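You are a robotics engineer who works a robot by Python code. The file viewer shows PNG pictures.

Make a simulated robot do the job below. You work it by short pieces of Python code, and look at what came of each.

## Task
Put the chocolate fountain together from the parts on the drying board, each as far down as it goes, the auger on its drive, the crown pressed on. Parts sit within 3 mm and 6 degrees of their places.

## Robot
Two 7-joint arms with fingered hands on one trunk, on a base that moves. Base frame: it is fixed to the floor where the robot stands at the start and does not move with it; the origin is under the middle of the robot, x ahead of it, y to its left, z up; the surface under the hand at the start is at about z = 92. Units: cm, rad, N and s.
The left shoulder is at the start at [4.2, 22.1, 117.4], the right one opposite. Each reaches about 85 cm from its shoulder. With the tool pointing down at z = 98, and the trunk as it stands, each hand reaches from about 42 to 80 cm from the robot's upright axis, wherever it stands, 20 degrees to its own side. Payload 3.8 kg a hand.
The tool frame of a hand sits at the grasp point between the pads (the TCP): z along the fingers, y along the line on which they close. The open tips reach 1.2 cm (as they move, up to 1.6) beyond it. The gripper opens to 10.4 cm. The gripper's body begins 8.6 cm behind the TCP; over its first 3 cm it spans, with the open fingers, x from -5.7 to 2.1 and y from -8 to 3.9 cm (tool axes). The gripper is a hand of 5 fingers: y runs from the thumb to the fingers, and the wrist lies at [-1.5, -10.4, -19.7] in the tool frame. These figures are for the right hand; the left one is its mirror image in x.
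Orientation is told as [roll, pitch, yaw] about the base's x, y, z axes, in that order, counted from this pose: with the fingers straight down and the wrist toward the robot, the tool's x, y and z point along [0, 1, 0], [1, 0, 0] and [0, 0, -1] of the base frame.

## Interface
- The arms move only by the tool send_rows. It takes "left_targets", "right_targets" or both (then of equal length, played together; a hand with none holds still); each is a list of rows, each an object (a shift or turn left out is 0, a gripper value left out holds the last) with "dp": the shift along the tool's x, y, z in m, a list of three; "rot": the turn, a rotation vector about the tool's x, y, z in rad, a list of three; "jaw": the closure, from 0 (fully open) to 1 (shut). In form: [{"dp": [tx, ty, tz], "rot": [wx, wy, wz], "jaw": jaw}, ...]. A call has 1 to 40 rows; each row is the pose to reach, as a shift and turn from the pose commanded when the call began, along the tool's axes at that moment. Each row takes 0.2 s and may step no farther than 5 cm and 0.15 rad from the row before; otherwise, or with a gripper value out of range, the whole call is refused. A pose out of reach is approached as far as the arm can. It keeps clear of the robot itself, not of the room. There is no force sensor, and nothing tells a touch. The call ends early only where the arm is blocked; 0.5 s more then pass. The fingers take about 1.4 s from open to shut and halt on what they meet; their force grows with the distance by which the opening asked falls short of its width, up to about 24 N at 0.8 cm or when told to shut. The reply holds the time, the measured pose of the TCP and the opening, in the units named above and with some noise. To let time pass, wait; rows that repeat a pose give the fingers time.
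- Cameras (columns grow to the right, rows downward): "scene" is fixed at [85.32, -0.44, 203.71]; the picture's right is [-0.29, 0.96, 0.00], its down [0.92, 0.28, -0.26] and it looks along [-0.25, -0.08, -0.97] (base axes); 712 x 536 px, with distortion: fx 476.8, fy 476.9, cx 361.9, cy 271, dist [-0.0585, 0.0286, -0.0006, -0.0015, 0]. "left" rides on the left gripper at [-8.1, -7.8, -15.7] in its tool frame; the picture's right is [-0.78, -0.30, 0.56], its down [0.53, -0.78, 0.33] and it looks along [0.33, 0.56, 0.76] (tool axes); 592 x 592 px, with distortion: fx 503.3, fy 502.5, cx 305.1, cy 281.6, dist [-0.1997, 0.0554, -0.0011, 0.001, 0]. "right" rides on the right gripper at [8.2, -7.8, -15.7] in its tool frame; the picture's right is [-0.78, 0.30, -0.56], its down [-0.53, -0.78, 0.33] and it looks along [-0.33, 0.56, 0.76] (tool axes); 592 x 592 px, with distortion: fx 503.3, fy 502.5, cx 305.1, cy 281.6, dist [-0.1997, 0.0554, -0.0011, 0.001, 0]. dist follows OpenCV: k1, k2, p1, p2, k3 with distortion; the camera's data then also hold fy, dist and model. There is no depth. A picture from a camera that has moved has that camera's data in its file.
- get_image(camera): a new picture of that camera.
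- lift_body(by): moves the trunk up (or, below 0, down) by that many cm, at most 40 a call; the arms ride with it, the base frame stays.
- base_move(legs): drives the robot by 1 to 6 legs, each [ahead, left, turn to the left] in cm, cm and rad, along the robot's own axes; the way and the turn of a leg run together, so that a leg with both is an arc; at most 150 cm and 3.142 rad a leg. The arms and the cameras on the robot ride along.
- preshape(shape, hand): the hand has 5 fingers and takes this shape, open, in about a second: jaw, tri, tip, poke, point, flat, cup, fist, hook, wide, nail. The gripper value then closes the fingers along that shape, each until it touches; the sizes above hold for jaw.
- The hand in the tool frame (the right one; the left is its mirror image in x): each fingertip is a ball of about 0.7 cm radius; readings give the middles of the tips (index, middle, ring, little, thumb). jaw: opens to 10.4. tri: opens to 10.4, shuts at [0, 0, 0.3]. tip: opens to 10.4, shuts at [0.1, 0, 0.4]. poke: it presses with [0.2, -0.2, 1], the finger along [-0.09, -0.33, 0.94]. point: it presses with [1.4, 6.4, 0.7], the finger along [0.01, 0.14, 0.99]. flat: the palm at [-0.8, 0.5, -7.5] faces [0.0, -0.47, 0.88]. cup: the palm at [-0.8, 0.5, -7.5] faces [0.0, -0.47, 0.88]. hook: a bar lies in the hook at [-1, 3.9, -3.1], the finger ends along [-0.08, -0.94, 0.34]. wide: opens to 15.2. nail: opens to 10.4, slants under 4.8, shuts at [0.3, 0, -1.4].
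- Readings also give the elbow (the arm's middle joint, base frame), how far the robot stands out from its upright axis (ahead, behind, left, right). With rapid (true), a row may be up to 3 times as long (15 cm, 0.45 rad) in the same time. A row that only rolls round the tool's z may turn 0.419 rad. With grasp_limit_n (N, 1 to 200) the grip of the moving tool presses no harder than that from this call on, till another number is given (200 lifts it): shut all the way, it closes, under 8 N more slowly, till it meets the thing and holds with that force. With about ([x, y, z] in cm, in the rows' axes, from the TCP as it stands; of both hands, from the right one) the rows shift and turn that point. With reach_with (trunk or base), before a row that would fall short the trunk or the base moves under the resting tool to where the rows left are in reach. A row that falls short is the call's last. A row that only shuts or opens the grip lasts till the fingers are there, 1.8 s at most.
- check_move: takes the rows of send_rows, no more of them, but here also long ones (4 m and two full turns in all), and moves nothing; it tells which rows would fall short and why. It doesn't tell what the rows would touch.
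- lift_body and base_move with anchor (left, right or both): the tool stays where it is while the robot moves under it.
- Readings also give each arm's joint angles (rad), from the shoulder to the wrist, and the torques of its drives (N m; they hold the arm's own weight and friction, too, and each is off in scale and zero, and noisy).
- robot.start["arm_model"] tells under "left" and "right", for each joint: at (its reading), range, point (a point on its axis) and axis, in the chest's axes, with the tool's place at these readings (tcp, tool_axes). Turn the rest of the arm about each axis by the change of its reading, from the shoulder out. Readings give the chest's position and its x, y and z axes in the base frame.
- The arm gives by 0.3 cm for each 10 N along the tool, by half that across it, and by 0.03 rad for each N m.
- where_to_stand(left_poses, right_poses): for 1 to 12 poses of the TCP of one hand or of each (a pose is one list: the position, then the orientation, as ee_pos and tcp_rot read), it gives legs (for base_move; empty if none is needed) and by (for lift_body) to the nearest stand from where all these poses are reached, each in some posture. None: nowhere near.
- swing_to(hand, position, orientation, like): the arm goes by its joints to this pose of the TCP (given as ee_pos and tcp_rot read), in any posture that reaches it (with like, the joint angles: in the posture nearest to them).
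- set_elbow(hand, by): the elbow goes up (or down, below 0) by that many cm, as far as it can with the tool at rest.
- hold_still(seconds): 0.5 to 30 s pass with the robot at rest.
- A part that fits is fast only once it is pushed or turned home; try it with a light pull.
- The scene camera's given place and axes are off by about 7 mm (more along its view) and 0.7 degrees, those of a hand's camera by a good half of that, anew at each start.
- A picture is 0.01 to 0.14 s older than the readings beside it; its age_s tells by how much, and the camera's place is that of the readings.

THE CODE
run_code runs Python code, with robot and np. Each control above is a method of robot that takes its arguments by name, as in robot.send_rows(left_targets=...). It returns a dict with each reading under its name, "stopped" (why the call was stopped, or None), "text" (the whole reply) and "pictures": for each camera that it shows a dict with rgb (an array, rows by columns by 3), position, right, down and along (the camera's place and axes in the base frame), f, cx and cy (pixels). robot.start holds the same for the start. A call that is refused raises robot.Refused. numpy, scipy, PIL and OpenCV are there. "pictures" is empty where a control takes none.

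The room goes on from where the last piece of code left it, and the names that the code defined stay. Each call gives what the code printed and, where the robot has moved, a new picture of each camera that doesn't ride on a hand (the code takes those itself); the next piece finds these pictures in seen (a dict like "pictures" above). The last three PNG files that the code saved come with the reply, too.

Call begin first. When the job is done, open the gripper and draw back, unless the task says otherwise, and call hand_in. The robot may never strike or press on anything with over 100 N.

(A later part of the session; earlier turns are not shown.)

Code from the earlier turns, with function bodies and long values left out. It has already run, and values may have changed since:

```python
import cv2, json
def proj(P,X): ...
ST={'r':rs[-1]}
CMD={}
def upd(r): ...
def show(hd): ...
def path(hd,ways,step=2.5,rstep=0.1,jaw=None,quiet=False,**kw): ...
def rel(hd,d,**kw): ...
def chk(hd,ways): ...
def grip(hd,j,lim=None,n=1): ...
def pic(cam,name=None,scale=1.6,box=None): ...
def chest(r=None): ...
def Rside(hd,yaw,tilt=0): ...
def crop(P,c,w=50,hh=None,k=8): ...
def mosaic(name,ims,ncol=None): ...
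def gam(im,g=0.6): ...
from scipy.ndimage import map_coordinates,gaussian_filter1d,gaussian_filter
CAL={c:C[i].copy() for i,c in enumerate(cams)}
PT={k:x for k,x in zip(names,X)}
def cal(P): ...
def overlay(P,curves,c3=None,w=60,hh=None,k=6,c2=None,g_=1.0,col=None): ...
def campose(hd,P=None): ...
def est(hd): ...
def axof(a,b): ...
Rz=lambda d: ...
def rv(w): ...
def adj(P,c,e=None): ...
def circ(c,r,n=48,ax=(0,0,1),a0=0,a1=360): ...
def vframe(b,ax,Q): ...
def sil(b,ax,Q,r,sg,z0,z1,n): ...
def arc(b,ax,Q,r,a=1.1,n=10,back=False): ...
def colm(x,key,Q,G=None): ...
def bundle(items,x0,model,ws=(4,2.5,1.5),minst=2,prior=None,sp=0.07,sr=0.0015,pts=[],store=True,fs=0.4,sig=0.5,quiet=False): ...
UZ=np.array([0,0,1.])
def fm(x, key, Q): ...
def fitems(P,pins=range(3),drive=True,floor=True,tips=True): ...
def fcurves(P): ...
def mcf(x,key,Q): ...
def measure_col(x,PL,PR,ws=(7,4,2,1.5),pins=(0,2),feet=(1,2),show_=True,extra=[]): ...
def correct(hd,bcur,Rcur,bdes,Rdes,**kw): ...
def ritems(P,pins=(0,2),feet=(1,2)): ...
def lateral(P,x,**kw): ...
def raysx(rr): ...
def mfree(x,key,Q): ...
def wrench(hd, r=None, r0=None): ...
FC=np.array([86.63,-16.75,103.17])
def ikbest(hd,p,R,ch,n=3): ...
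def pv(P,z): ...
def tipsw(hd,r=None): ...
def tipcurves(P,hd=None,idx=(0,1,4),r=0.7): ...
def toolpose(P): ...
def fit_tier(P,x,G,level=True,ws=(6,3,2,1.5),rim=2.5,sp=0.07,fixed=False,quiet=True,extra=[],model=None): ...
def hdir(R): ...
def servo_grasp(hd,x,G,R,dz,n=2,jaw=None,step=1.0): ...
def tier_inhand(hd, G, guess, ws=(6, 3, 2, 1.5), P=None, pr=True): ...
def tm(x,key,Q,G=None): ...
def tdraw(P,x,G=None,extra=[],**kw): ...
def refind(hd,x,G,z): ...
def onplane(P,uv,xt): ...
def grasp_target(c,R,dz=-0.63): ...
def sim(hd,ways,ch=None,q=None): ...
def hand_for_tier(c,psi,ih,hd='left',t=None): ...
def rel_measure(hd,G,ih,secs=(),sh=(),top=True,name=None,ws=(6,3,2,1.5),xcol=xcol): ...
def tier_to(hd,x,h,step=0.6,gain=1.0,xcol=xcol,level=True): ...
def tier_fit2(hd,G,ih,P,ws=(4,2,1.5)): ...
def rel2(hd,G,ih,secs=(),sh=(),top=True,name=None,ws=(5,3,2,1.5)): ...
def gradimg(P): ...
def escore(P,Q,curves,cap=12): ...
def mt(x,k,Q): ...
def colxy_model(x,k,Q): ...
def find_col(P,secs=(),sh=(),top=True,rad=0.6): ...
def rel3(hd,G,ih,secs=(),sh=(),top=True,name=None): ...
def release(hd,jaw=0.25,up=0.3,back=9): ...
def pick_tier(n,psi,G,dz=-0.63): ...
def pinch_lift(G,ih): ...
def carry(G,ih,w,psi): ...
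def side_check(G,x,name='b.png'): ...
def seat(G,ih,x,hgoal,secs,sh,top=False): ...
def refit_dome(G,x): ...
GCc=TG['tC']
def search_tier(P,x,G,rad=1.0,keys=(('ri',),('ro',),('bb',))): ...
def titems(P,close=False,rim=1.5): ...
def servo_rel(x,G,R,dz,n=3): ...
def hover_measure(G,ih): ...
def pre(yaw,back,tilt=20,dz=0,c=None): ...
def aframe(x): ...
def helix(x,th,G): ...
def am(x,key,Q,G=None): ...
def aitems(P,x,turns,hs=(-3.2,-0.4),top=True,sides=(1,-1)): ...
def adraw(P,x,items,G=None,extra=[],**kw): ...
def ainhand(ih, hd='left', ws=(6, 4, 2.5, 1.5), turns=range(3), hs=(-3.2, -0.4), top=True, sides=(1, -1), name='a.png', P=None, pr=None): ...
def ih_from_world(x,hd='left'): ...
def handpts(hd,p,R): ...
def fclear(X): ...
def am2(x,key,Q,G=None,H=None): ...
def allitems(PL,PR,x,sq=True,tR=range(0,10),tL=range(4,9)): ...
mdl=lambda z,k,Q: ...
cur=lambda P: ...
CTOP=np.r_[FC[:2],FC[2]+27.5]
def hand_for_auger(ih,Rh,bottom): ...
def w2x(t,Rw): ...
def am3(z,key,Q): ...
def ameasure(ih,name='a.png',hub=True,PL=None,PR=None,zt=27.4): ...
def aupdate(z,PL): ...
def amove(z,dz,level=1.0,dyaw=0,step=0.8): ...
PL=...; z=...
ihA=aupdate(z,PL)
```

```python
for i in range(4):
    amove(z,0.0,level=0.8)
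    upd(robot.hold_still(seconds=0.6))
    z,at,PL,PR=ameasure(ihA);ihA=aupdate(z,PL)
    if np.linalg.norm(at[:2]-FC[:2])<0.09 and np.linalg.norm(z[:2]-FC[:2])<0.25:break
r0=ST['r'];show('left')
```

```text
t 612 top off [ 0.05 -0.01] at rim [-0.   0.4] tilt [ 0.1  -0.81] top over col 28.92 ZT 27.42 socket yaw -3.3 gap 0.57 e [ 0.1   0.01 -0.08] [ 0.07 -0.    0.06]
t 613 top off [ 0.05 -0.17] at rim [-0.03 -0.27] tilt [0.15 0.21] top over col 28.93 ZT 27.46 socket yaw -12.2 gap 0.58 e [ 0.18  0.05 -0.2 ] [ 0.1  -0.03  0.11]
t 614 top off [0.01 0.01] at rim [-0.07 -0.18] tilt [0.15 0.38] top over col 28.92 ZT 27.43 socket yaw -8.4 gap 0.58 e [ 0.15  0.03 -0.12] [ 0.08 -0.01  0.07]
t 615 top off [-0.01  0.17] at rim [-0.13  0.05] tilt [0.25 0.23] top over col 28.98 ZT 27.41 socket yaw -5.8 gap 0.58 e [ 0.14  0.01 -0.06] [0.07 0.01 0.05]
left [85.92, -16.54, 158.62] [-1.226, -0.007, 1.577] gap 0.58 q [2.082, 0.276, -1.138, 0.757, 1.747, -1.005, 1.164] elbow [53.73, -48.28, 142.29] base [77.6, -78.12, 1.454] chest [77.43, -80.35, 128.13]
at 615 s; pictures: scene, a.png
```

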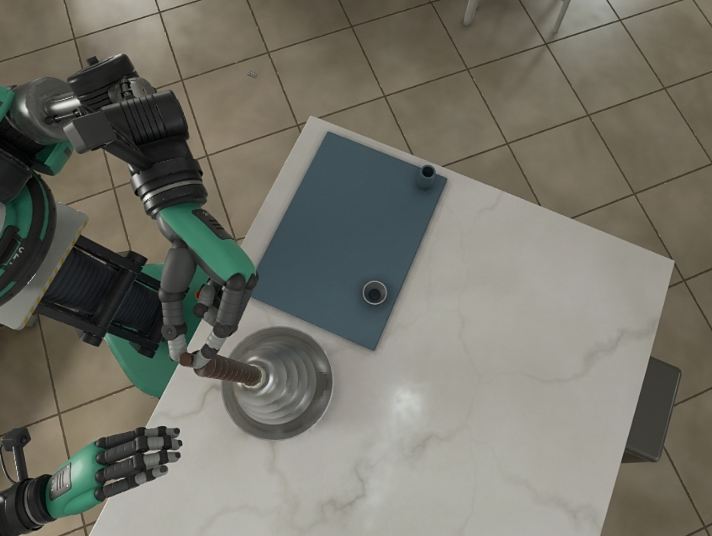

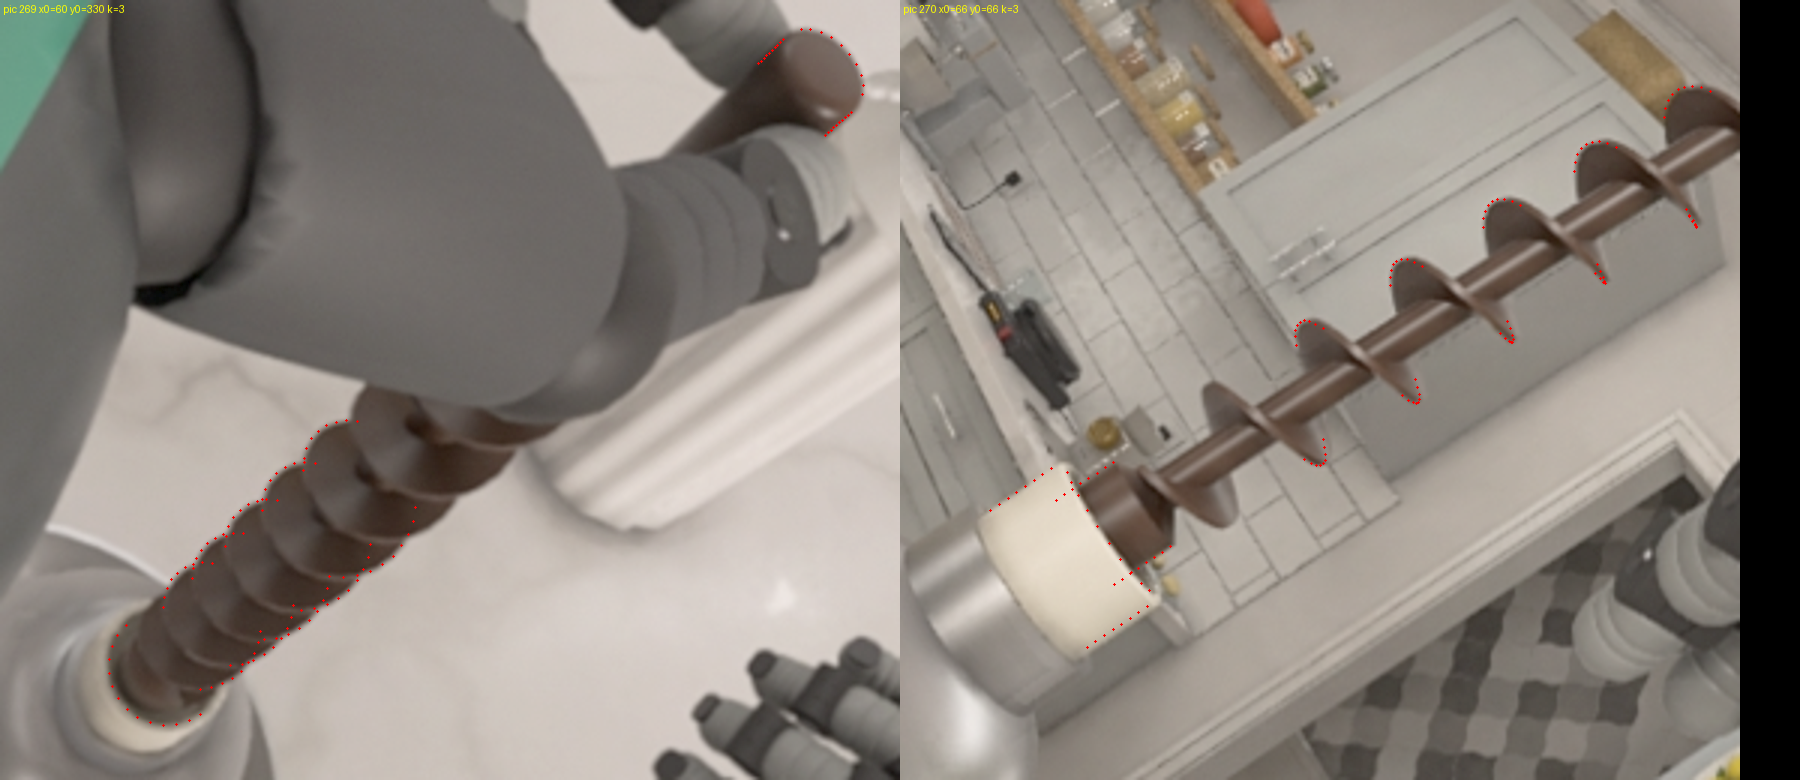

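```python
def headpix(P):
    # place of the head's top in the own picture, by a fit of its outline only
    p_,R_=campose('left',P);x0=w2x(p_+R_@ihA[0],R_@ihA[1]);Q=cal(P);d,u,D=vframe(x0[:3],UZ,Q)
    its=aitems(P,x0,(),hs=(-0.7,-0.15))
    zz=bundle(its,[0.,0.],lambda zz,k,Q:am(np.r_[x0[:3]+zz[0]*u+zz[1]*UZ,x0[3:]],k,Q),ws=(8,5,3,1.5),sp=0.002,sr=1e-4,quiet=True,store=False)
    return proj(Q,x0[:3]+zz[0]*u+zz[1]*UZ)[0]
hp0=headpix(PL);print(hp0)
rel('left',(0.1,0,-0.3),step=0.2,quiet=True)
for i in range(5):
    rel('left',(0,0,-0.8),step=0.3,quiet=True)
    z,at,PL,PR=ameasure(ihA,hub=False);hp=headpix(PL);Fw=wrench('left',r0=r0);print('   head px',hp-hp0,'F',Fw)
    if np.linalg.norm(hp-hp0)>4:break
```

```text
[331.98 352.35]
t 617 top off [0.03 0.11] at rim [-0.23  0.19] tilt [ 0.53 -0.17] top over col 27.78 ZT 27.45 socket yaw -10.3 gap 0.58 e [ 0.16  0.06 -0.14] [0.05 0.02 0.07]
   head px [2.03 0.15] F [-1.33 -0.74 -0.54]
t 618 top off [0.12 0.01] at rim [ 0.02 -0.09] tilt [0.2  0.21] top over col 26.96 ZT 27.47 socket yaw -12.0 gap 0.58 e [ 0.11  0.01 -0.19] [0.06 0.02 0.09]
   head px [ 3.51 -2.71] F [-0.72 -0.02 -0.77]
at 618 s; pictures: scene, a.png
```

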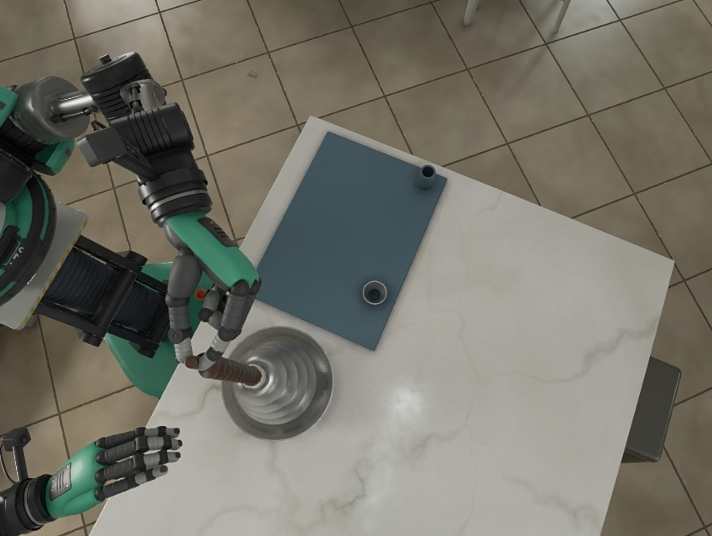

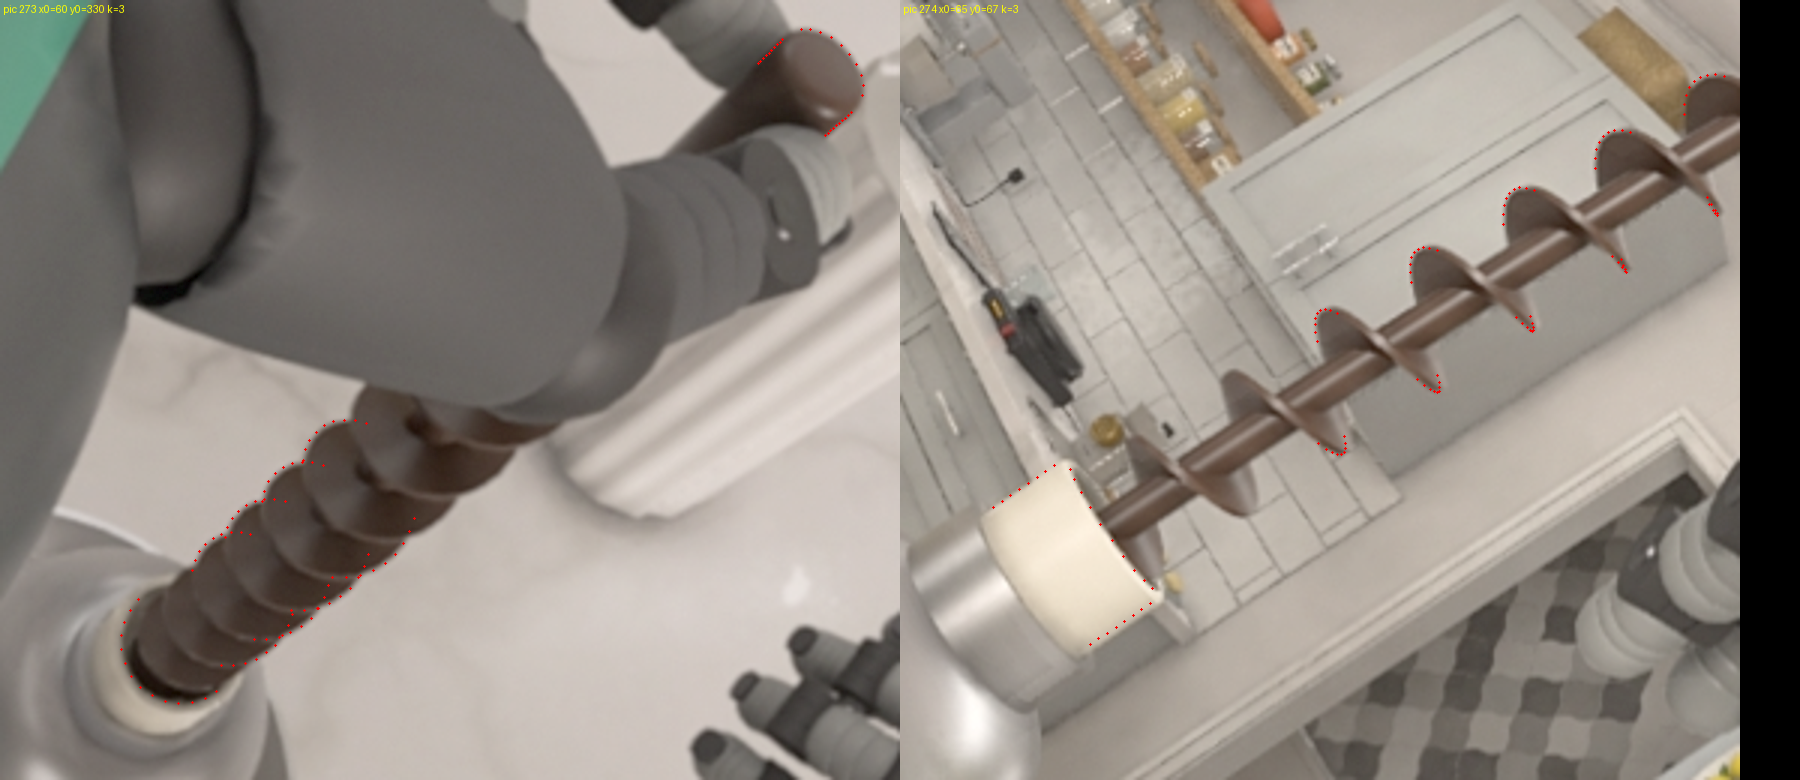

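```python
def headshift(P,P0,c=(333,353),w=13):
    f=lambda P:cv2.GaussianBlur((P['rgb'][...,0].astype(np.float32)+1)/(P['rgb'][...,2].astype(np.float32)+1),(0,0),0.8)
    a=f(P0)[c[1]-w-5:c[1]+w+5,c[0]-w-5:c[0]+w+5];b=f(P)[c[1]-45:c[1]+45,c[0]-45:c[0]+45]
    m=cv2.matchTemplate(b,a,cv2.TM_CCOEFF_NORMED);j,i=np.unravel_index(m.argmax(),m.shape)
    return np.array([i-(45-w-5),j-(45-w-5)]),round(float(m.max()),2)
PH0=PL
for dz in (1.5,1.5,2,2,3,3):
    off=z[:2]-FC[:2];cx_=-0.6*off if np.linalg.norm(off)>0.1 else np.zeros(2)
    rprev=ST['r']
    rel('left',np.r_[cx_,-dz],step=0.4,quiet=True)
    z,at,PL,PR=ameasure(ihA,hub=False);hs_,sc=headshift(PL,PH0);Fw=wrench('left',r0=rprev);print('   head px',hs_,sc,'dF',Fw)
    if np.linalg.norm(hs_)>4 or Fw[2]>4:break
show('left')
```

```text
t 619 top off [-0.03  0.04] at rim [-0.09  0.03] tilt [0.15 0.02] top over col 25.60 ZT 27.42 socket yaw -4.5 gap 0.58 e [ 0.16  0.02 -0.09] [ 0.08 -0.01  0.06]
   head px [0 0] 0.99 dF [ 0.16 -0.33 -0.27]
t 621 top off [-0.04  0.01] at rim [-0.07 -0.01] tilt [0.07 0.04] top over col 24.01 ZT 27.48 socket yaw -9.5 gap 0.58 e [ 0.14  0.02 -0.22] [0.03 0.05 0.1 ]
   head px [0 0] 0.99 dF [-0.09  0.12  0.15]
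t 622 top off [-0.01 -0.04] at rim [ 0.02 -0.07] tilt [-0.07  0.1 ] top over col 22.09 ZT 27.47 socket yaw -11.4 gap 0.94 e [ 0.13  0.01 -0.18] [0.03 0.06 0.08]
   head px [-1 -2] 0.97 dF [-1.47 -1.42 -0.44]
t 624 top off [ 0.01 -0.06] at rim [ 0.05 -0.1 ] tilt [-0.12  0.11] top over col 20.12 ZT 27.50 socket yaw -6.0 gap 0.94 e [ 0.11 -0.03 -0.23] [-0.07  0.2   0.08]
   head px [-1 -2] 0.98 dF [ 2.26  1.15 -0.24]
t 625 top off [-0.2   0.12] at rim [-0.24  0.17] tilt [ 0.15 -0.17] top over col 17.16 ZT 27.43 socket yaw -4.9 gap 0.94 e [ 0.15  0.11 -0.09] [-0.03  0.07  0.05]
   head px [-1 -2] 0.97 dF [-0.46  0.4  -0.13]
t 628 top off [-0.08  0.08] at rim [-0.15  0.12] tilt [ 0.28 -0.16] top over col 14.13 ZT 27.45 socket yaw -4.8 gap 0.94 e [ 0.11  0.09 -0.14] [-0.03  0.06  0.06]
   head px [-1 -1] 0.97 dF [-0.81 -1.15 -0.44]
left [86.05, -16.73, 143.69] [-1.224, -0.007, 1.576] gap 0.94 q [1.81, 0.585, -1.253, 1.351, 1.597, -0.726, 1.408] elbow [45.07, -47.44, 134.29] base [77.6, -78.12, 1.454] chest [77.47, -80.38, 127.94]
at 627 s; pictures: scene, a.png
```

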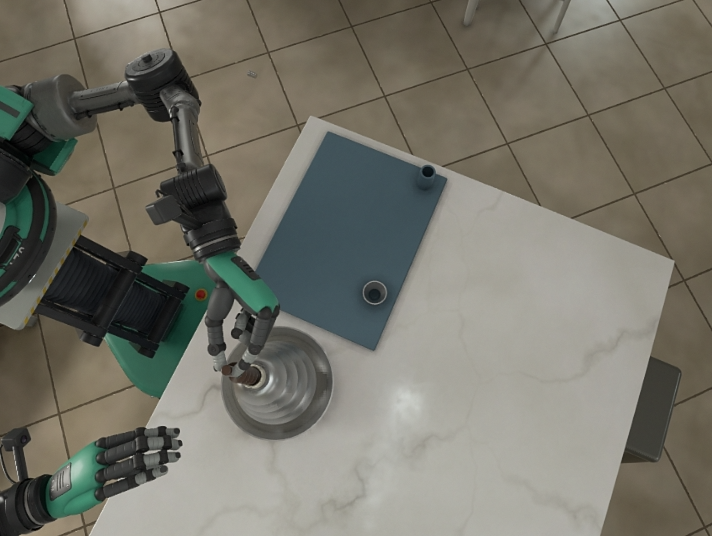

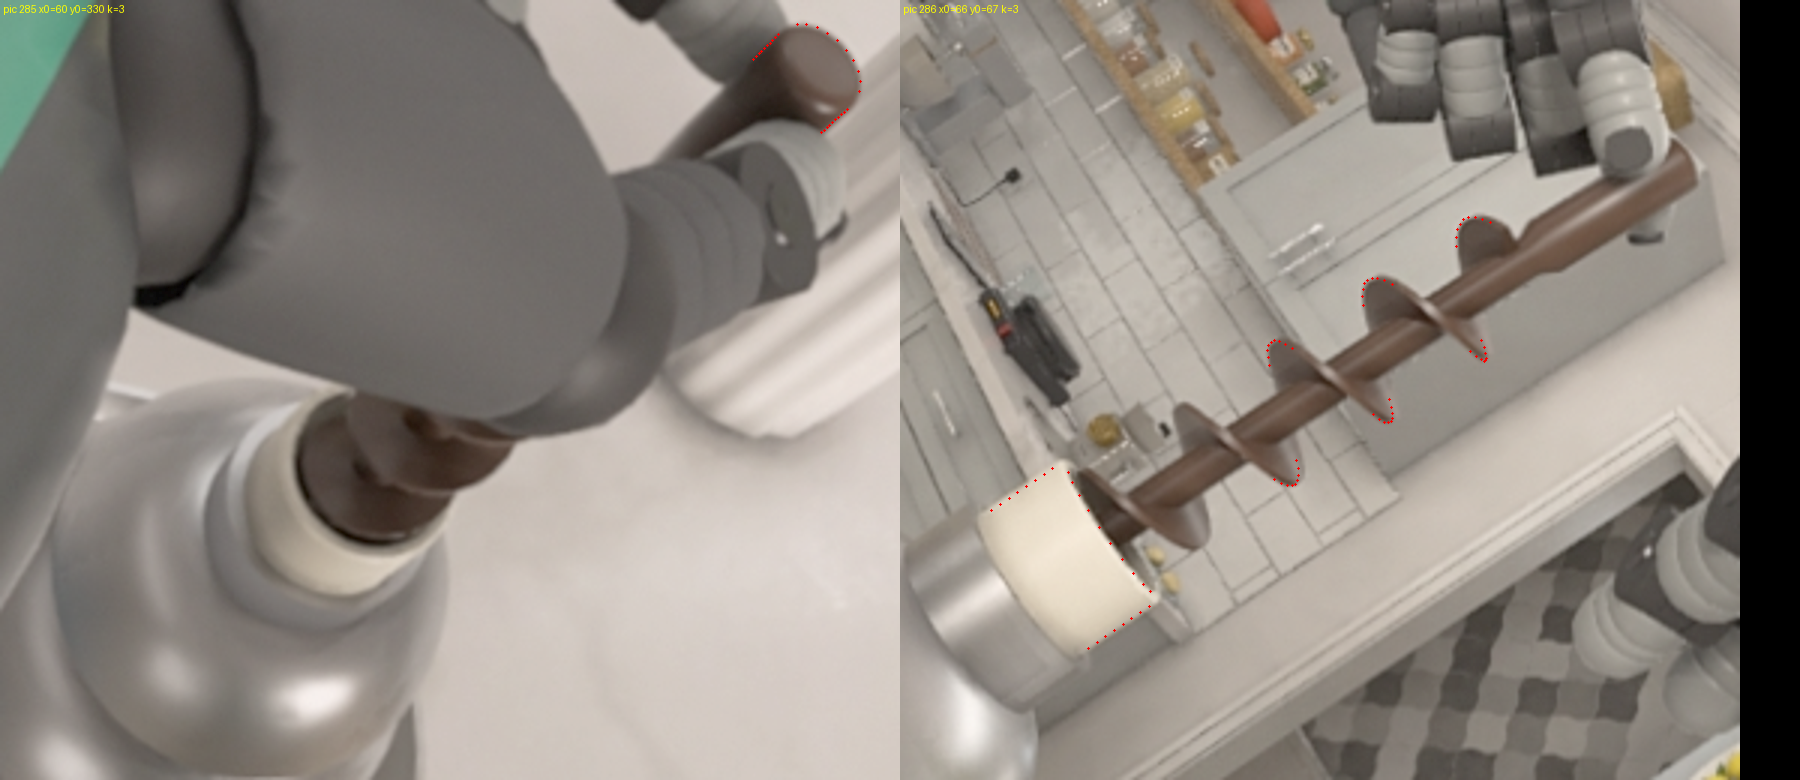

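```python
def ahead(ih,name='a.png',PL=None,PR=None,own=True,x0=None):
    PR=PR or pic('right')
    if own:
        PL=PL or pic('left');p_,R_=campose('left',PL);x0=w2x(p_+R_@ih[0],R_@ih[1])
    x0=x0.copy();x0[3:5]=0;dep=x0[2]-CTOP[2]
    its=[(PR,('hs',s_,-min(3.2,dep-0.6),-1.9 if own else -0.3),'abs') for s_ in(1,-1)]+[(PR,('top',),'abs'),(PR,('cs',1),'abs'),(PR,('cs',-1),'abs'),(PR,('cf',),'abs')]
    if own:its+=aitems(PL,x0,(),hs=(-0.7,-0.15))
    z0=np.r_[x0,27.42];z=bundle(its,z0,am3,ws=(5,3,2,1.5),sp=0.1,sr=0.002,quiet=True,prior=lambda z:np.r_[(z[6]-27.42)/0.05,(z[5]-x0[5])/1,z[3:5]/0.003,(z[:2]-FC[:2])/0.15])
    pm,_=est('left')
    print('t %.0f'%ST['r']['t'],'top off',z[:2]-FC[:2],'top over col %.2f'%(z[2]-FC[2]-z[6]),'ZT %.2f'%z[6],'hand z %.2f cmd %.2f'%(pm[2],CMD['left'][0][2]),'gap',ST['r']['left_finger_gap'])
    cur=lambda P:[np.vstack([am3(z,k,cal(P)) for P_,k,_ in its if P_ is P])]
    if name:mosaic(name,([overlay(PL,cur(PL),c2=(310,380),w=100,hh=100,k=4,g_=0.7)] if own else [])+[overlay(PR,cur(PR),c3=CTOP+[0,0,2],w=80,hh=80,k=5,g_=0.7)])
    return z,PL,PR
for dz in (3,3,3):
    off=z[:2]-FC[:2];cx_=-0.6*off if np.linalg.norm(off)>0.08 else np.zeros(2);rprev=ST['r']
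    rel('left',np.r_[cx_,-dz],step=0.5,quiet=True)
    z,PL,PR=ahead(ihA);hs_,sc=headshift(PL,PH0);Fw=wrench('left',r0=rprev);print('   head px',hs_,sc,'dF',Fw)
    if np.linalg.norm(hs_)>5 or Fw[2]>4:break
```

```text
t 629 top off [ 0.01 -0.07] top over col 11.10 ZT 27.43 hand z 140.74 cmd 140.80 gap 0.94
   head px [-1 -2] 0.97 dF [1.87 1.69 0.24]
t 631 top off [ 0.01 -0.09] top over col 8.21 ZT 27.44 hand z 137.85 cmd 137.80 gap 0.8
   head px [ 0 -2] 0.96 dF [-0.02  0.32 -0.09]
t 633 top off [ 0.01 -0.05] top over col 5.32 ZT 27.41 hand z 134.78 cmd 134.80 gap 0.79
   head px [ 1 -2] 0.94 dF [-0.46  0.05 -0.59]
at 633 s; pictures: scene, a.png
```

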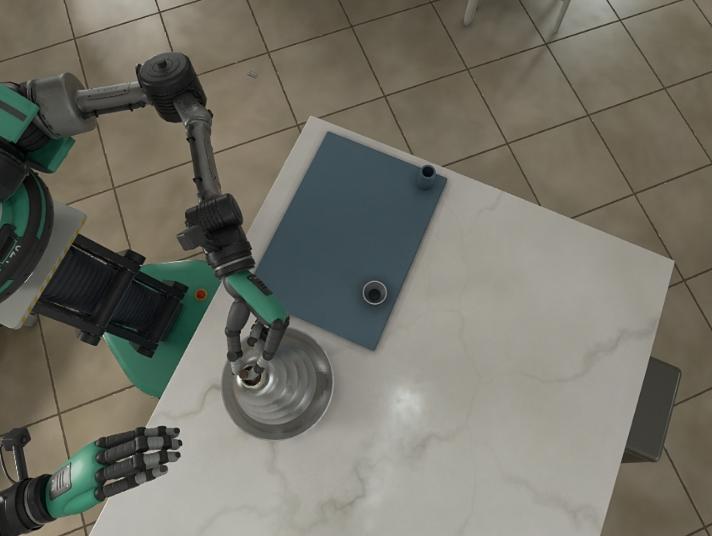

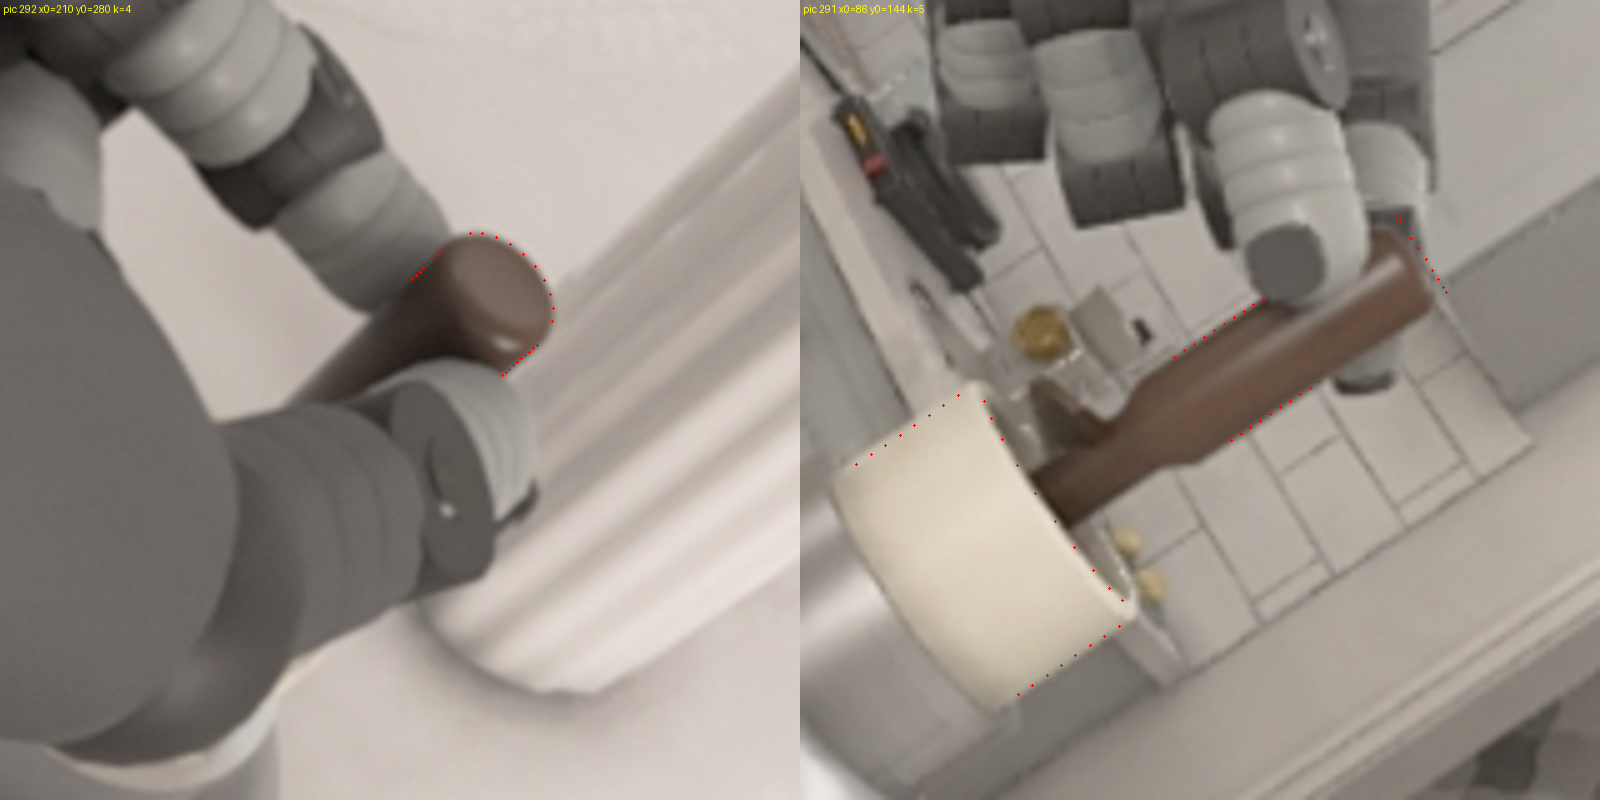

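```python
def hprof(P):
    Q=adj(P,CAL[P['cam']],None);d,u,D=vframe(CTOP,UZ,Q)
    zs=np.arange(129,138,0.02);im=P['rgb'].astype(np.float32)
    def prof(off):
        uv=proj(Q,np.c_[np.tile(off[:2],(len(zs),1)),zs]).astype(np.float32);return cv2.remap(im,uv[None,:,0].copy(),uv[None,:,1].copy(),cv2.INTER_LINEAR)[0]
    pr=np.mean([prof(CTOP-1.62*d+a*u) for a in(-0.3,0,0.3)],0).mean(1);gq=-gaussian_filter1d(pr,3,order=1);m=(zs>130.1)&(zs<131.1);zc=zs[m][gq[m].argmax()]
    pr=np.mean([prof(CTOP+a*u) for a in(0.1,0.2,0.3,0.4)],0);rt=(pr[:,0]-pr[:,2])/(pr.mean(1)+5);rt=gaussian_filter1d(rt,2)
    m=(zs>131.8)&(zs<132.6);thr=0.5*(np.median(rt[m])+0.1);i=np.where((rt>thr)&(zs>131.8)&(zs<136.2))[0].max()
    return zs[i]-zc,zc
def stepdown(dz,n,PH,stop=4.0):
    global z,PL,PR
    r0=ST['r']
    for i in range(n):
        rel('left',(0,0,-dz),step=0.2,quiet=True);PR=pic('right');PL=pic('left')
        hh_,zc=hprof(PR);hs_,sc=headshift(PL,PH);Fw=wrench('left',r0=r0)
        print('cmd %.2f hand %.2f head over col %.2f (col %.2f)'%(CMD['left'][0][2],est('left')[0][2],hh_,zc),'px',hs_,sc,'F',Fw,'gap',ST['r']['left_finger_gap'])
        if Fw[2]>stop or np.linalg.norm(hs_)>5:break
    mosaic('a.png',[gam(crop(PL,(310,380),100,100,4)[0],0.7),gam(crop(PR,proj(cal(PR),CTOP+[0,0,2])[0],80,80,5)[0],0.7)])
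print(hprof(PR));PH1=PL
stepdown(0.3,7,PH1)
```

```text
(np.float64(5.14000000000263), np.float64(130.50000000000077))
cmd 134.50 hand 134.39 head over col 4.82 (col 130.52) px [0 0] 0.98 F [1.27 1.13 0.51] gap 0.79
cmd 134.20 hand 134.20 head over col 4.50 (col 130.50) px [-1  0] 0.97 F [-0.89 -1.08  0.56] gap 0.79
cmd 133.90 hand 133.83 head over col 4.20 (col 130.50) px [0 0] 0.97 F [-1.39 -1.05  0.55] gap 0.79
cmd 133.60 hand 133.52 head over col 3.90 (col 130.50) px [0 0] 0.96 F [0.66 0.64 0.72] gap 0.79
cmd 133.30 hand 133.20 head over col 3.56 (col 130.50) px [0 0] 0.96 F [-0.74 -0.33  0.3 ] gap 0.79
cmd 133.00 hand 132.93 head over col 3.32 (col 130.50) px [0 0] 0.97 F [-0.44 -0.14  0.6 ] gap 0.79
cmd 132.70 hand 132.69 head over col 3.04 (col 130.50) px [0 0] 0.97 F [-0.93 -0.53  0.53] gap 0.79
at 639 s; pictures: scene, a.png
```

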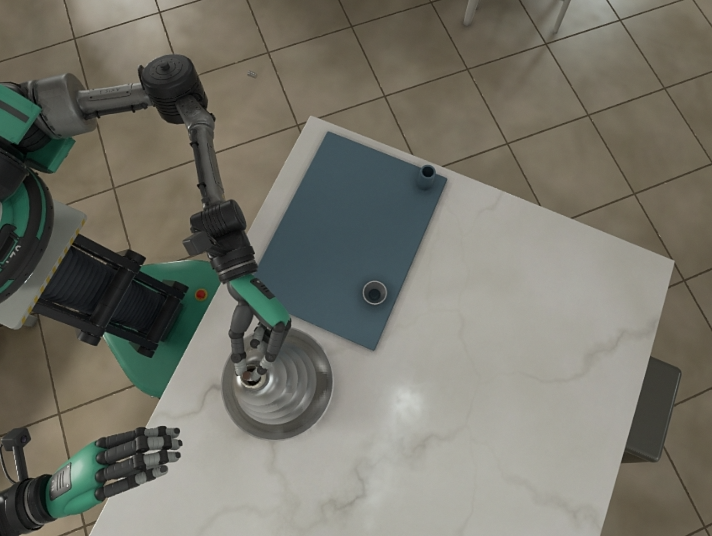

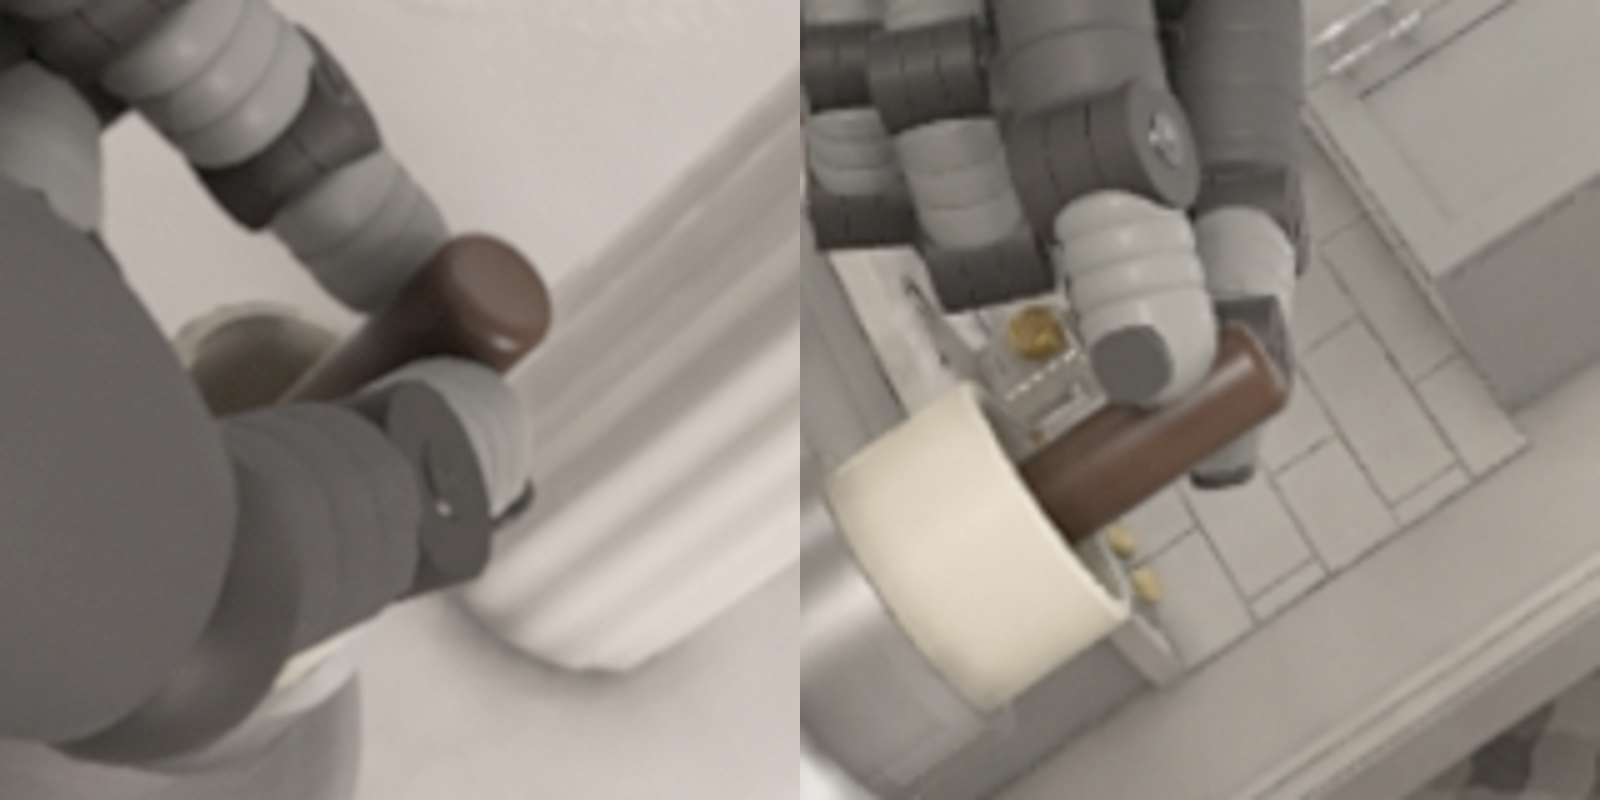

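```python
stepdown(0.2,4,PH1,stop=3.0)
```

```text
cmd 132.50 hand 132.43 head over col 2.80 (col 130.50) px [-1  0] 0.98 F [-0.18 -0.29  0.12] gap 0.78
cmd 132.30 hand 132.34 head over col 2.64 (col 130.50) px [-1  0] 0.98 F [2.22 2.23 0.18] gap 0.78
cmd 132.10 hand 132.11 head over col 2.40 (col 130.50) px [-1  0] 0.97 F [2.53 2.42 0.13] gap 0.78
cmd 131.90 hand 132.06 head over col 2.40 (col 130.50) px [0 0] 0.97 F [2.61 2.33 1.76] gap 0.78
at 641 s; pictures: scene, a.png
```

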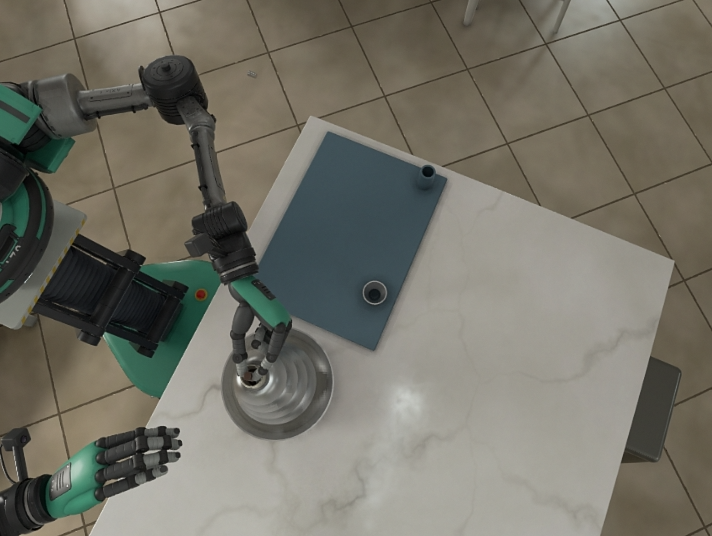

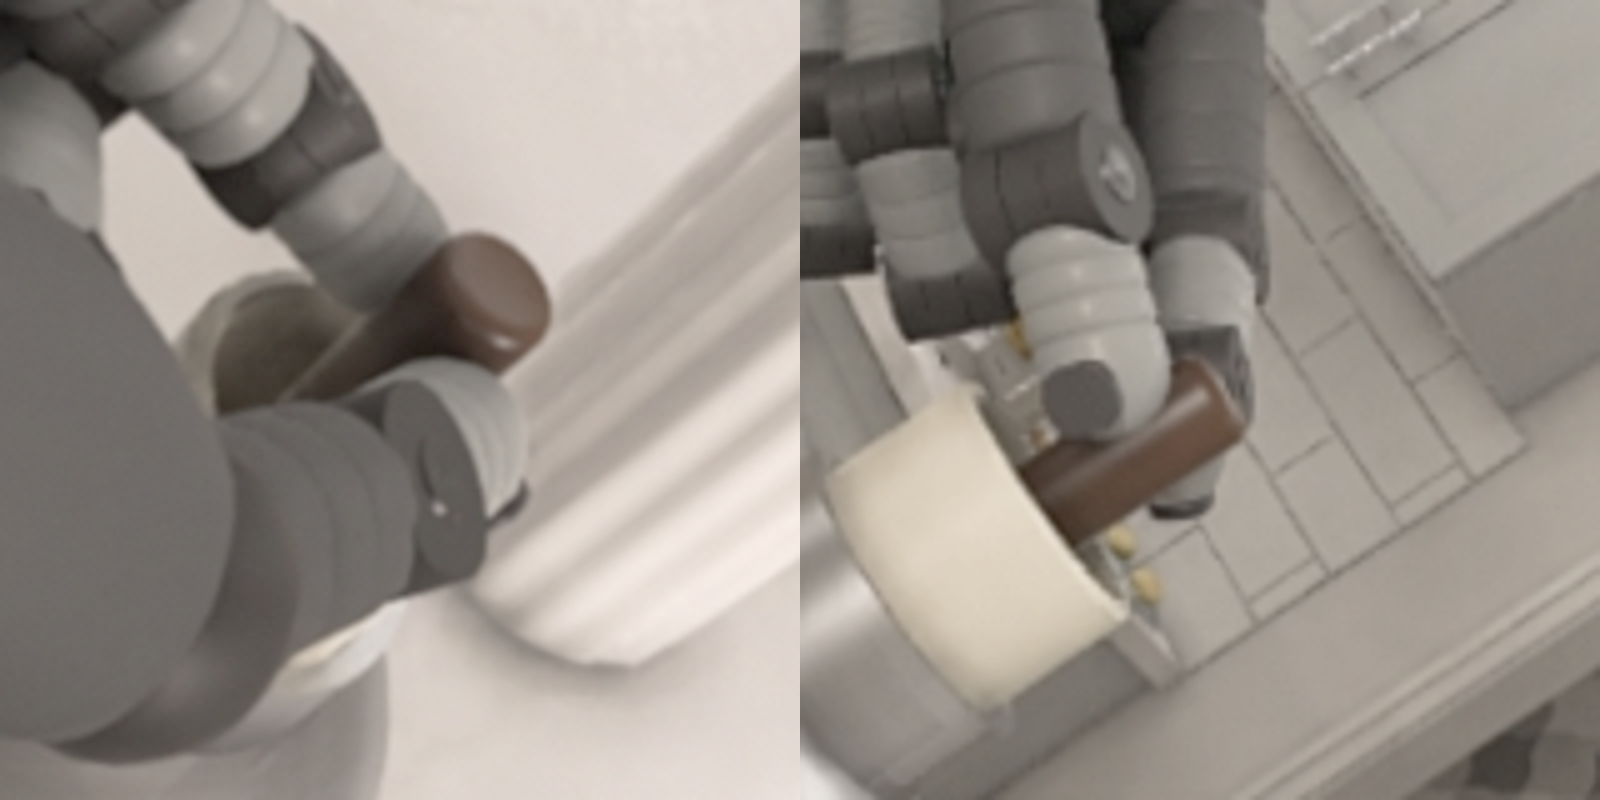

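```python
stepdown(0.15,2,PH1,stop=5.0)
rel('left',(0,0,0.4),quiet=True)
grip('left',0.55)
c0=CMD['left'][0];hdv=hdir(CMD['left'][1])
path('left',[(c0-1.5*hdv+[0,0,1.0],None),(c0-9*hdv+[0,0,4],None)],step=1.0)
upd(robot.hold_still(seconds=0.5))
PR=pic('right');PL=pic('left');print(hprof(PR))
mosaic('b.png',[gam(crop(PL,proj(cal(PL),CTOP)[0],80,80,5)[0],0.7),gam(crop(PR,proj(cal(PR),CTOP+[0,0,0])[0],80,80,5)[0],0.7)])
```

```text
cmd 131.75 hand 131.94 head over col 2.38 (col 130.50) px [ 1 -1] 0.96 F [-0.64 -0.85  2.32] gap 0.78
cmd 131.60 hand 131.90 head over col 2.42 (col 130.54) px [ 2 -2] 0.97 F [0.38 0.8  4.05] gap 0.78
gap 4.62 tips [[-0.07, 3.02, 0.38], [0.92, -0.35, -4.77], [2.53, -0.7, -5.51], [3.6, -0.91, -6.21], [-0.03, -3.09, 0.22]]
left [77.01, -16.86, 135.96] [-1.226, -0.008, 1.576] gap 4.64 q [1.58, 0.874, -1.192, 1.571, 1.688, -0.641, 1.227] elbow [37.89, -50.83, 129.44] base [77.59, -78.12, 1.454] chest [77.57, -80.51, 128.87]
   err [-0.08 -0.01 -0.04] [0.0, 0.003, -0.0]
(np.float64(2.3800000000012176), np.float64(130.5800000000008))
at 647 s; pictures: scene, a.png, b.png
```

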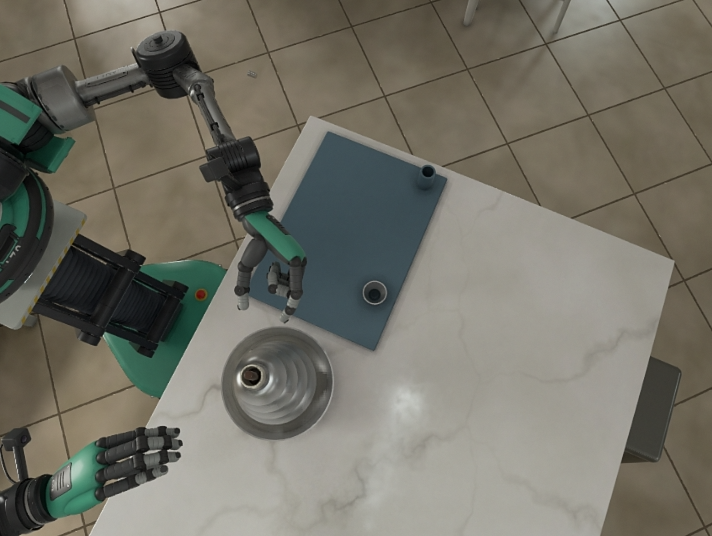

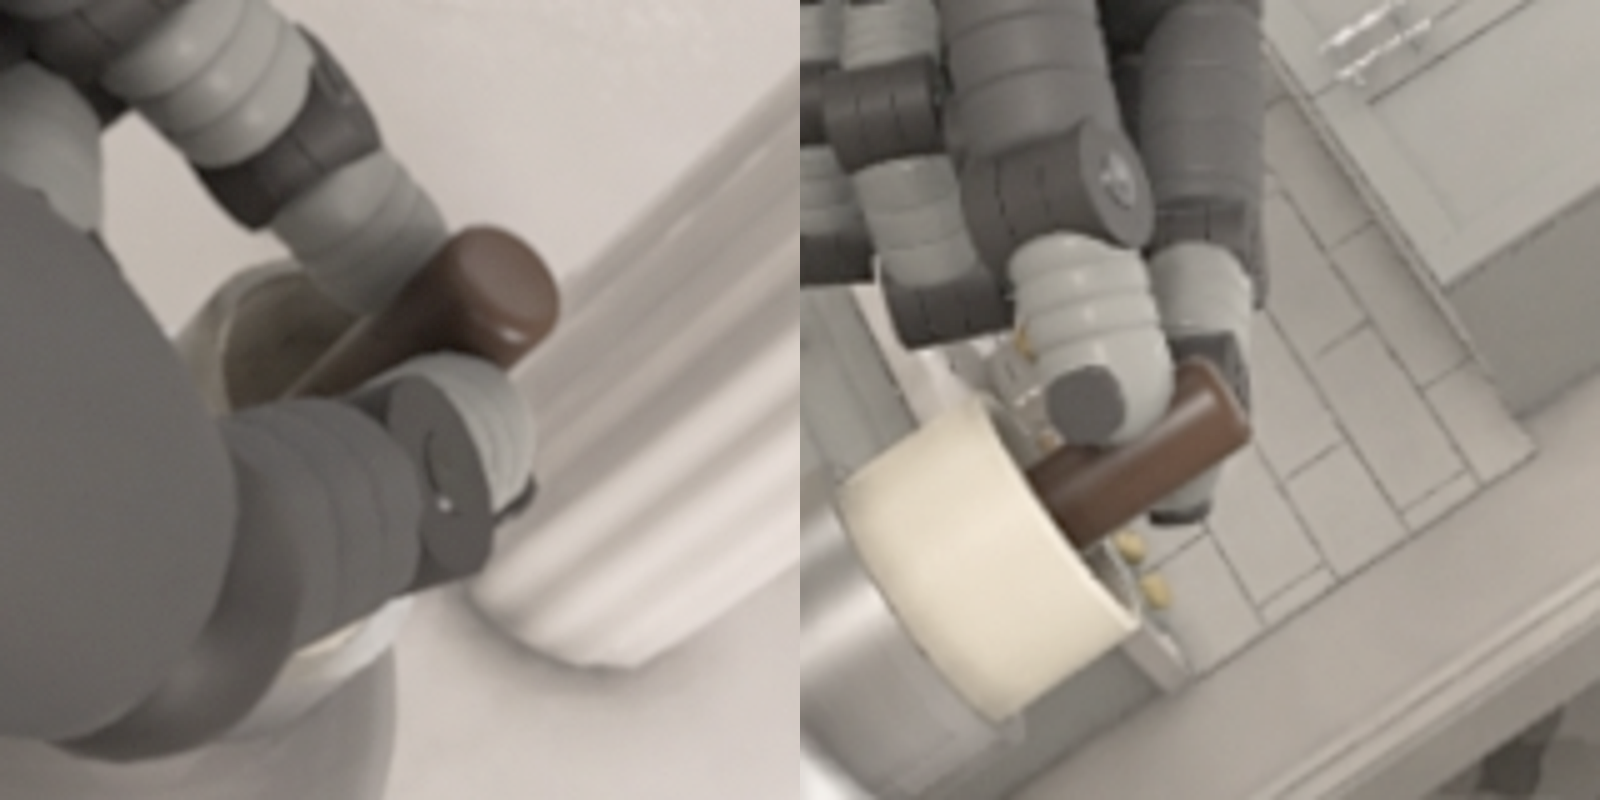

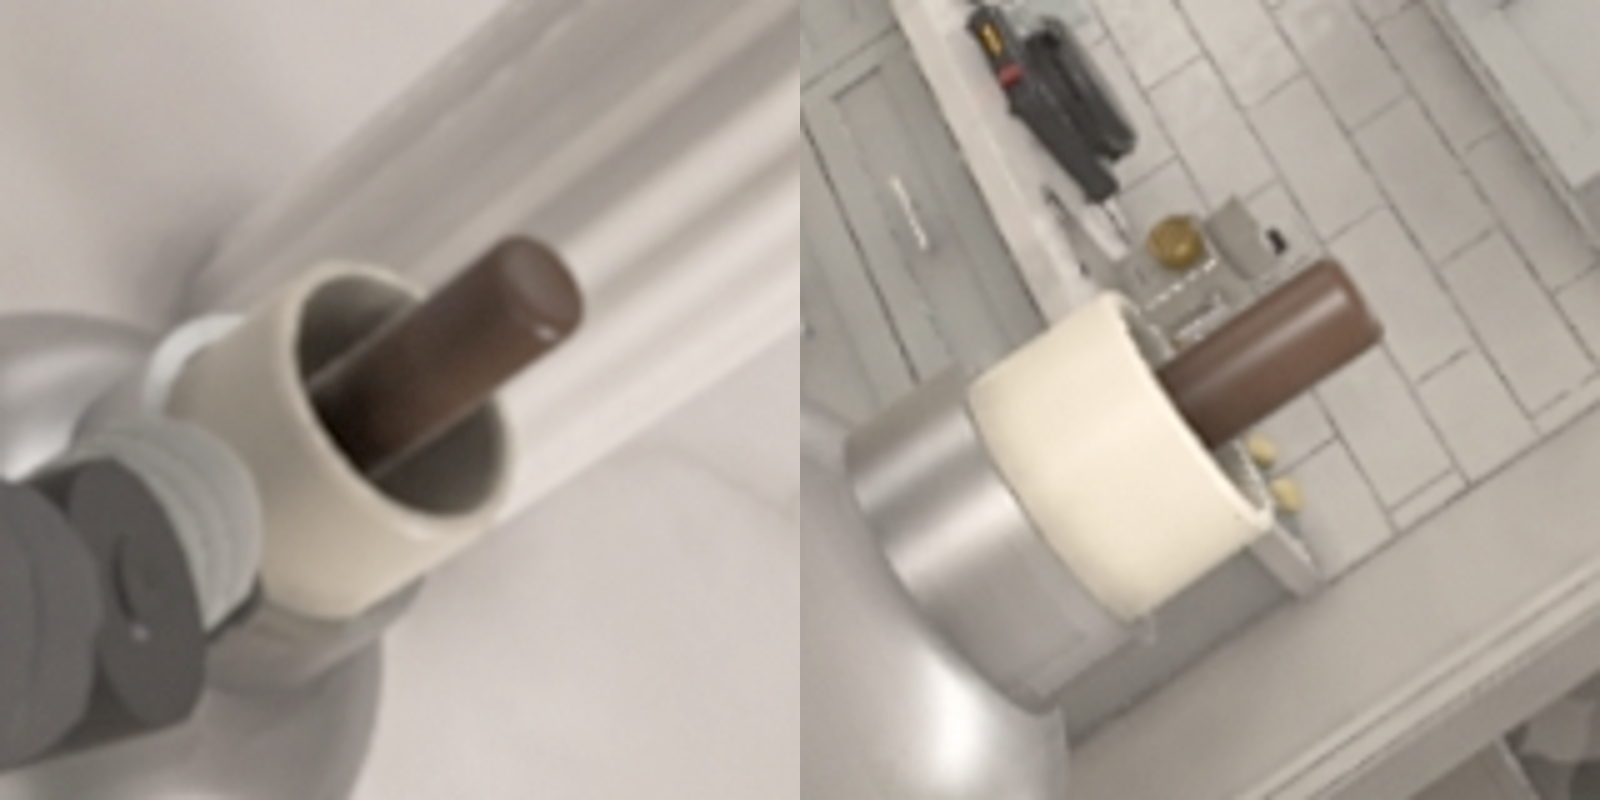

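```python
CR=PT['CR'].copy()
print(GCc)
```

```text
[2.1  1.78 4.41 4.56 1.72 1.81]
at 647 s; pictures: none, as the robot has not moved
```

```python
grip('left',0.2)
R38=lambda y:Rside('left',y,38)
w=[(np.array([62,-20,130.]),Rside('left',25,35)),(np.array([54,-12,108.]),Rside('left',40,60))]
print(chk('left',w)[:200]);sim('left',w)
w2=[(CR+[0,0,1.5]-9*hdir(R38(75)),R38(75))]
print(chk('left',w+w2)[:200]);sim('left',w+w2)
for yw in (15,30,45,60,75):
    print(yw,ikbest('left',CR-[0,0,1],R38(yw),chest())[:3])
```

```text
gap 8.38 tips [[-0.03, 4.77, 0.47], [0.92, -0.35, -4.77], [2.53, -0.7, -5.51], [3.59, -0.79, -6.09], [0.0, -4.99, 0.3]]
every row is in reach
left fingertips at the last pose, as now bent (base frame): [[51.0, -8.3, 107.6], [51.7, -14.3, 111.6], [50.6, -15.7, 111.5], [49.7, -16.6, 111.5], [57.2, -15.8, 107.7]]
  sim: worst mg 0.54 err 0.00 q [ 1.4   1.06 -1.44  1.61  0.83 -1.    1.75] elbow [ 34.16 -54.7  125.87] min elbow z 126
every row is in reach
left fingertips at the last pose, as now bent (base frame): [[54.0, -10.7, 97.7], [57.8, -16.5, 100.2], [57.8, -18.1, 99.4], [57.6, -19.3, 98.9], [63.5, -13.3, 97.8]]
  sim: worst mg 0.22 err 0.00 q [ 0.99  0.74 -1.32  1.56  0.05 -1.35  2.78] elbow [ 40.78 -52.47 116.  ] min elbow z 116
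15 (array([ 0.99,  0.48, -0.82,  0.6 ,  1.8 , -0.52,  0.09]), np.float64(1.0035431768674185e-13), np.float64(0.5620308969784928))
30 (array([ 1.07,  0.67, -1.31,  0.95,  0.88, -0.23,  1.57]), np.float64(7.241615476559991e-13), np.float64(0.9141811785692882))
45 (array([ 0.77,  0.51, -0.74,  1.09,  0.16, -0.58,  1.9 ]), np.float64(2.5163316299876697e-14), np.float64(0.9156257909293253))
60 (array([ 0.73,  0.38, -0.64,  1.1 , -0.19, -0.83,  2.17]), np.float64(3.34038454293291e-14), np.float64(0.7782272797604914))
75 (array([ 0.79,  0.24, -0.64,  0.98, -0.4 , -1.05,  2.4 ]), np.float64(8.476231036810456e-14), np.float64(0.6063247788328621))
at 648 s; pictures: scene
```

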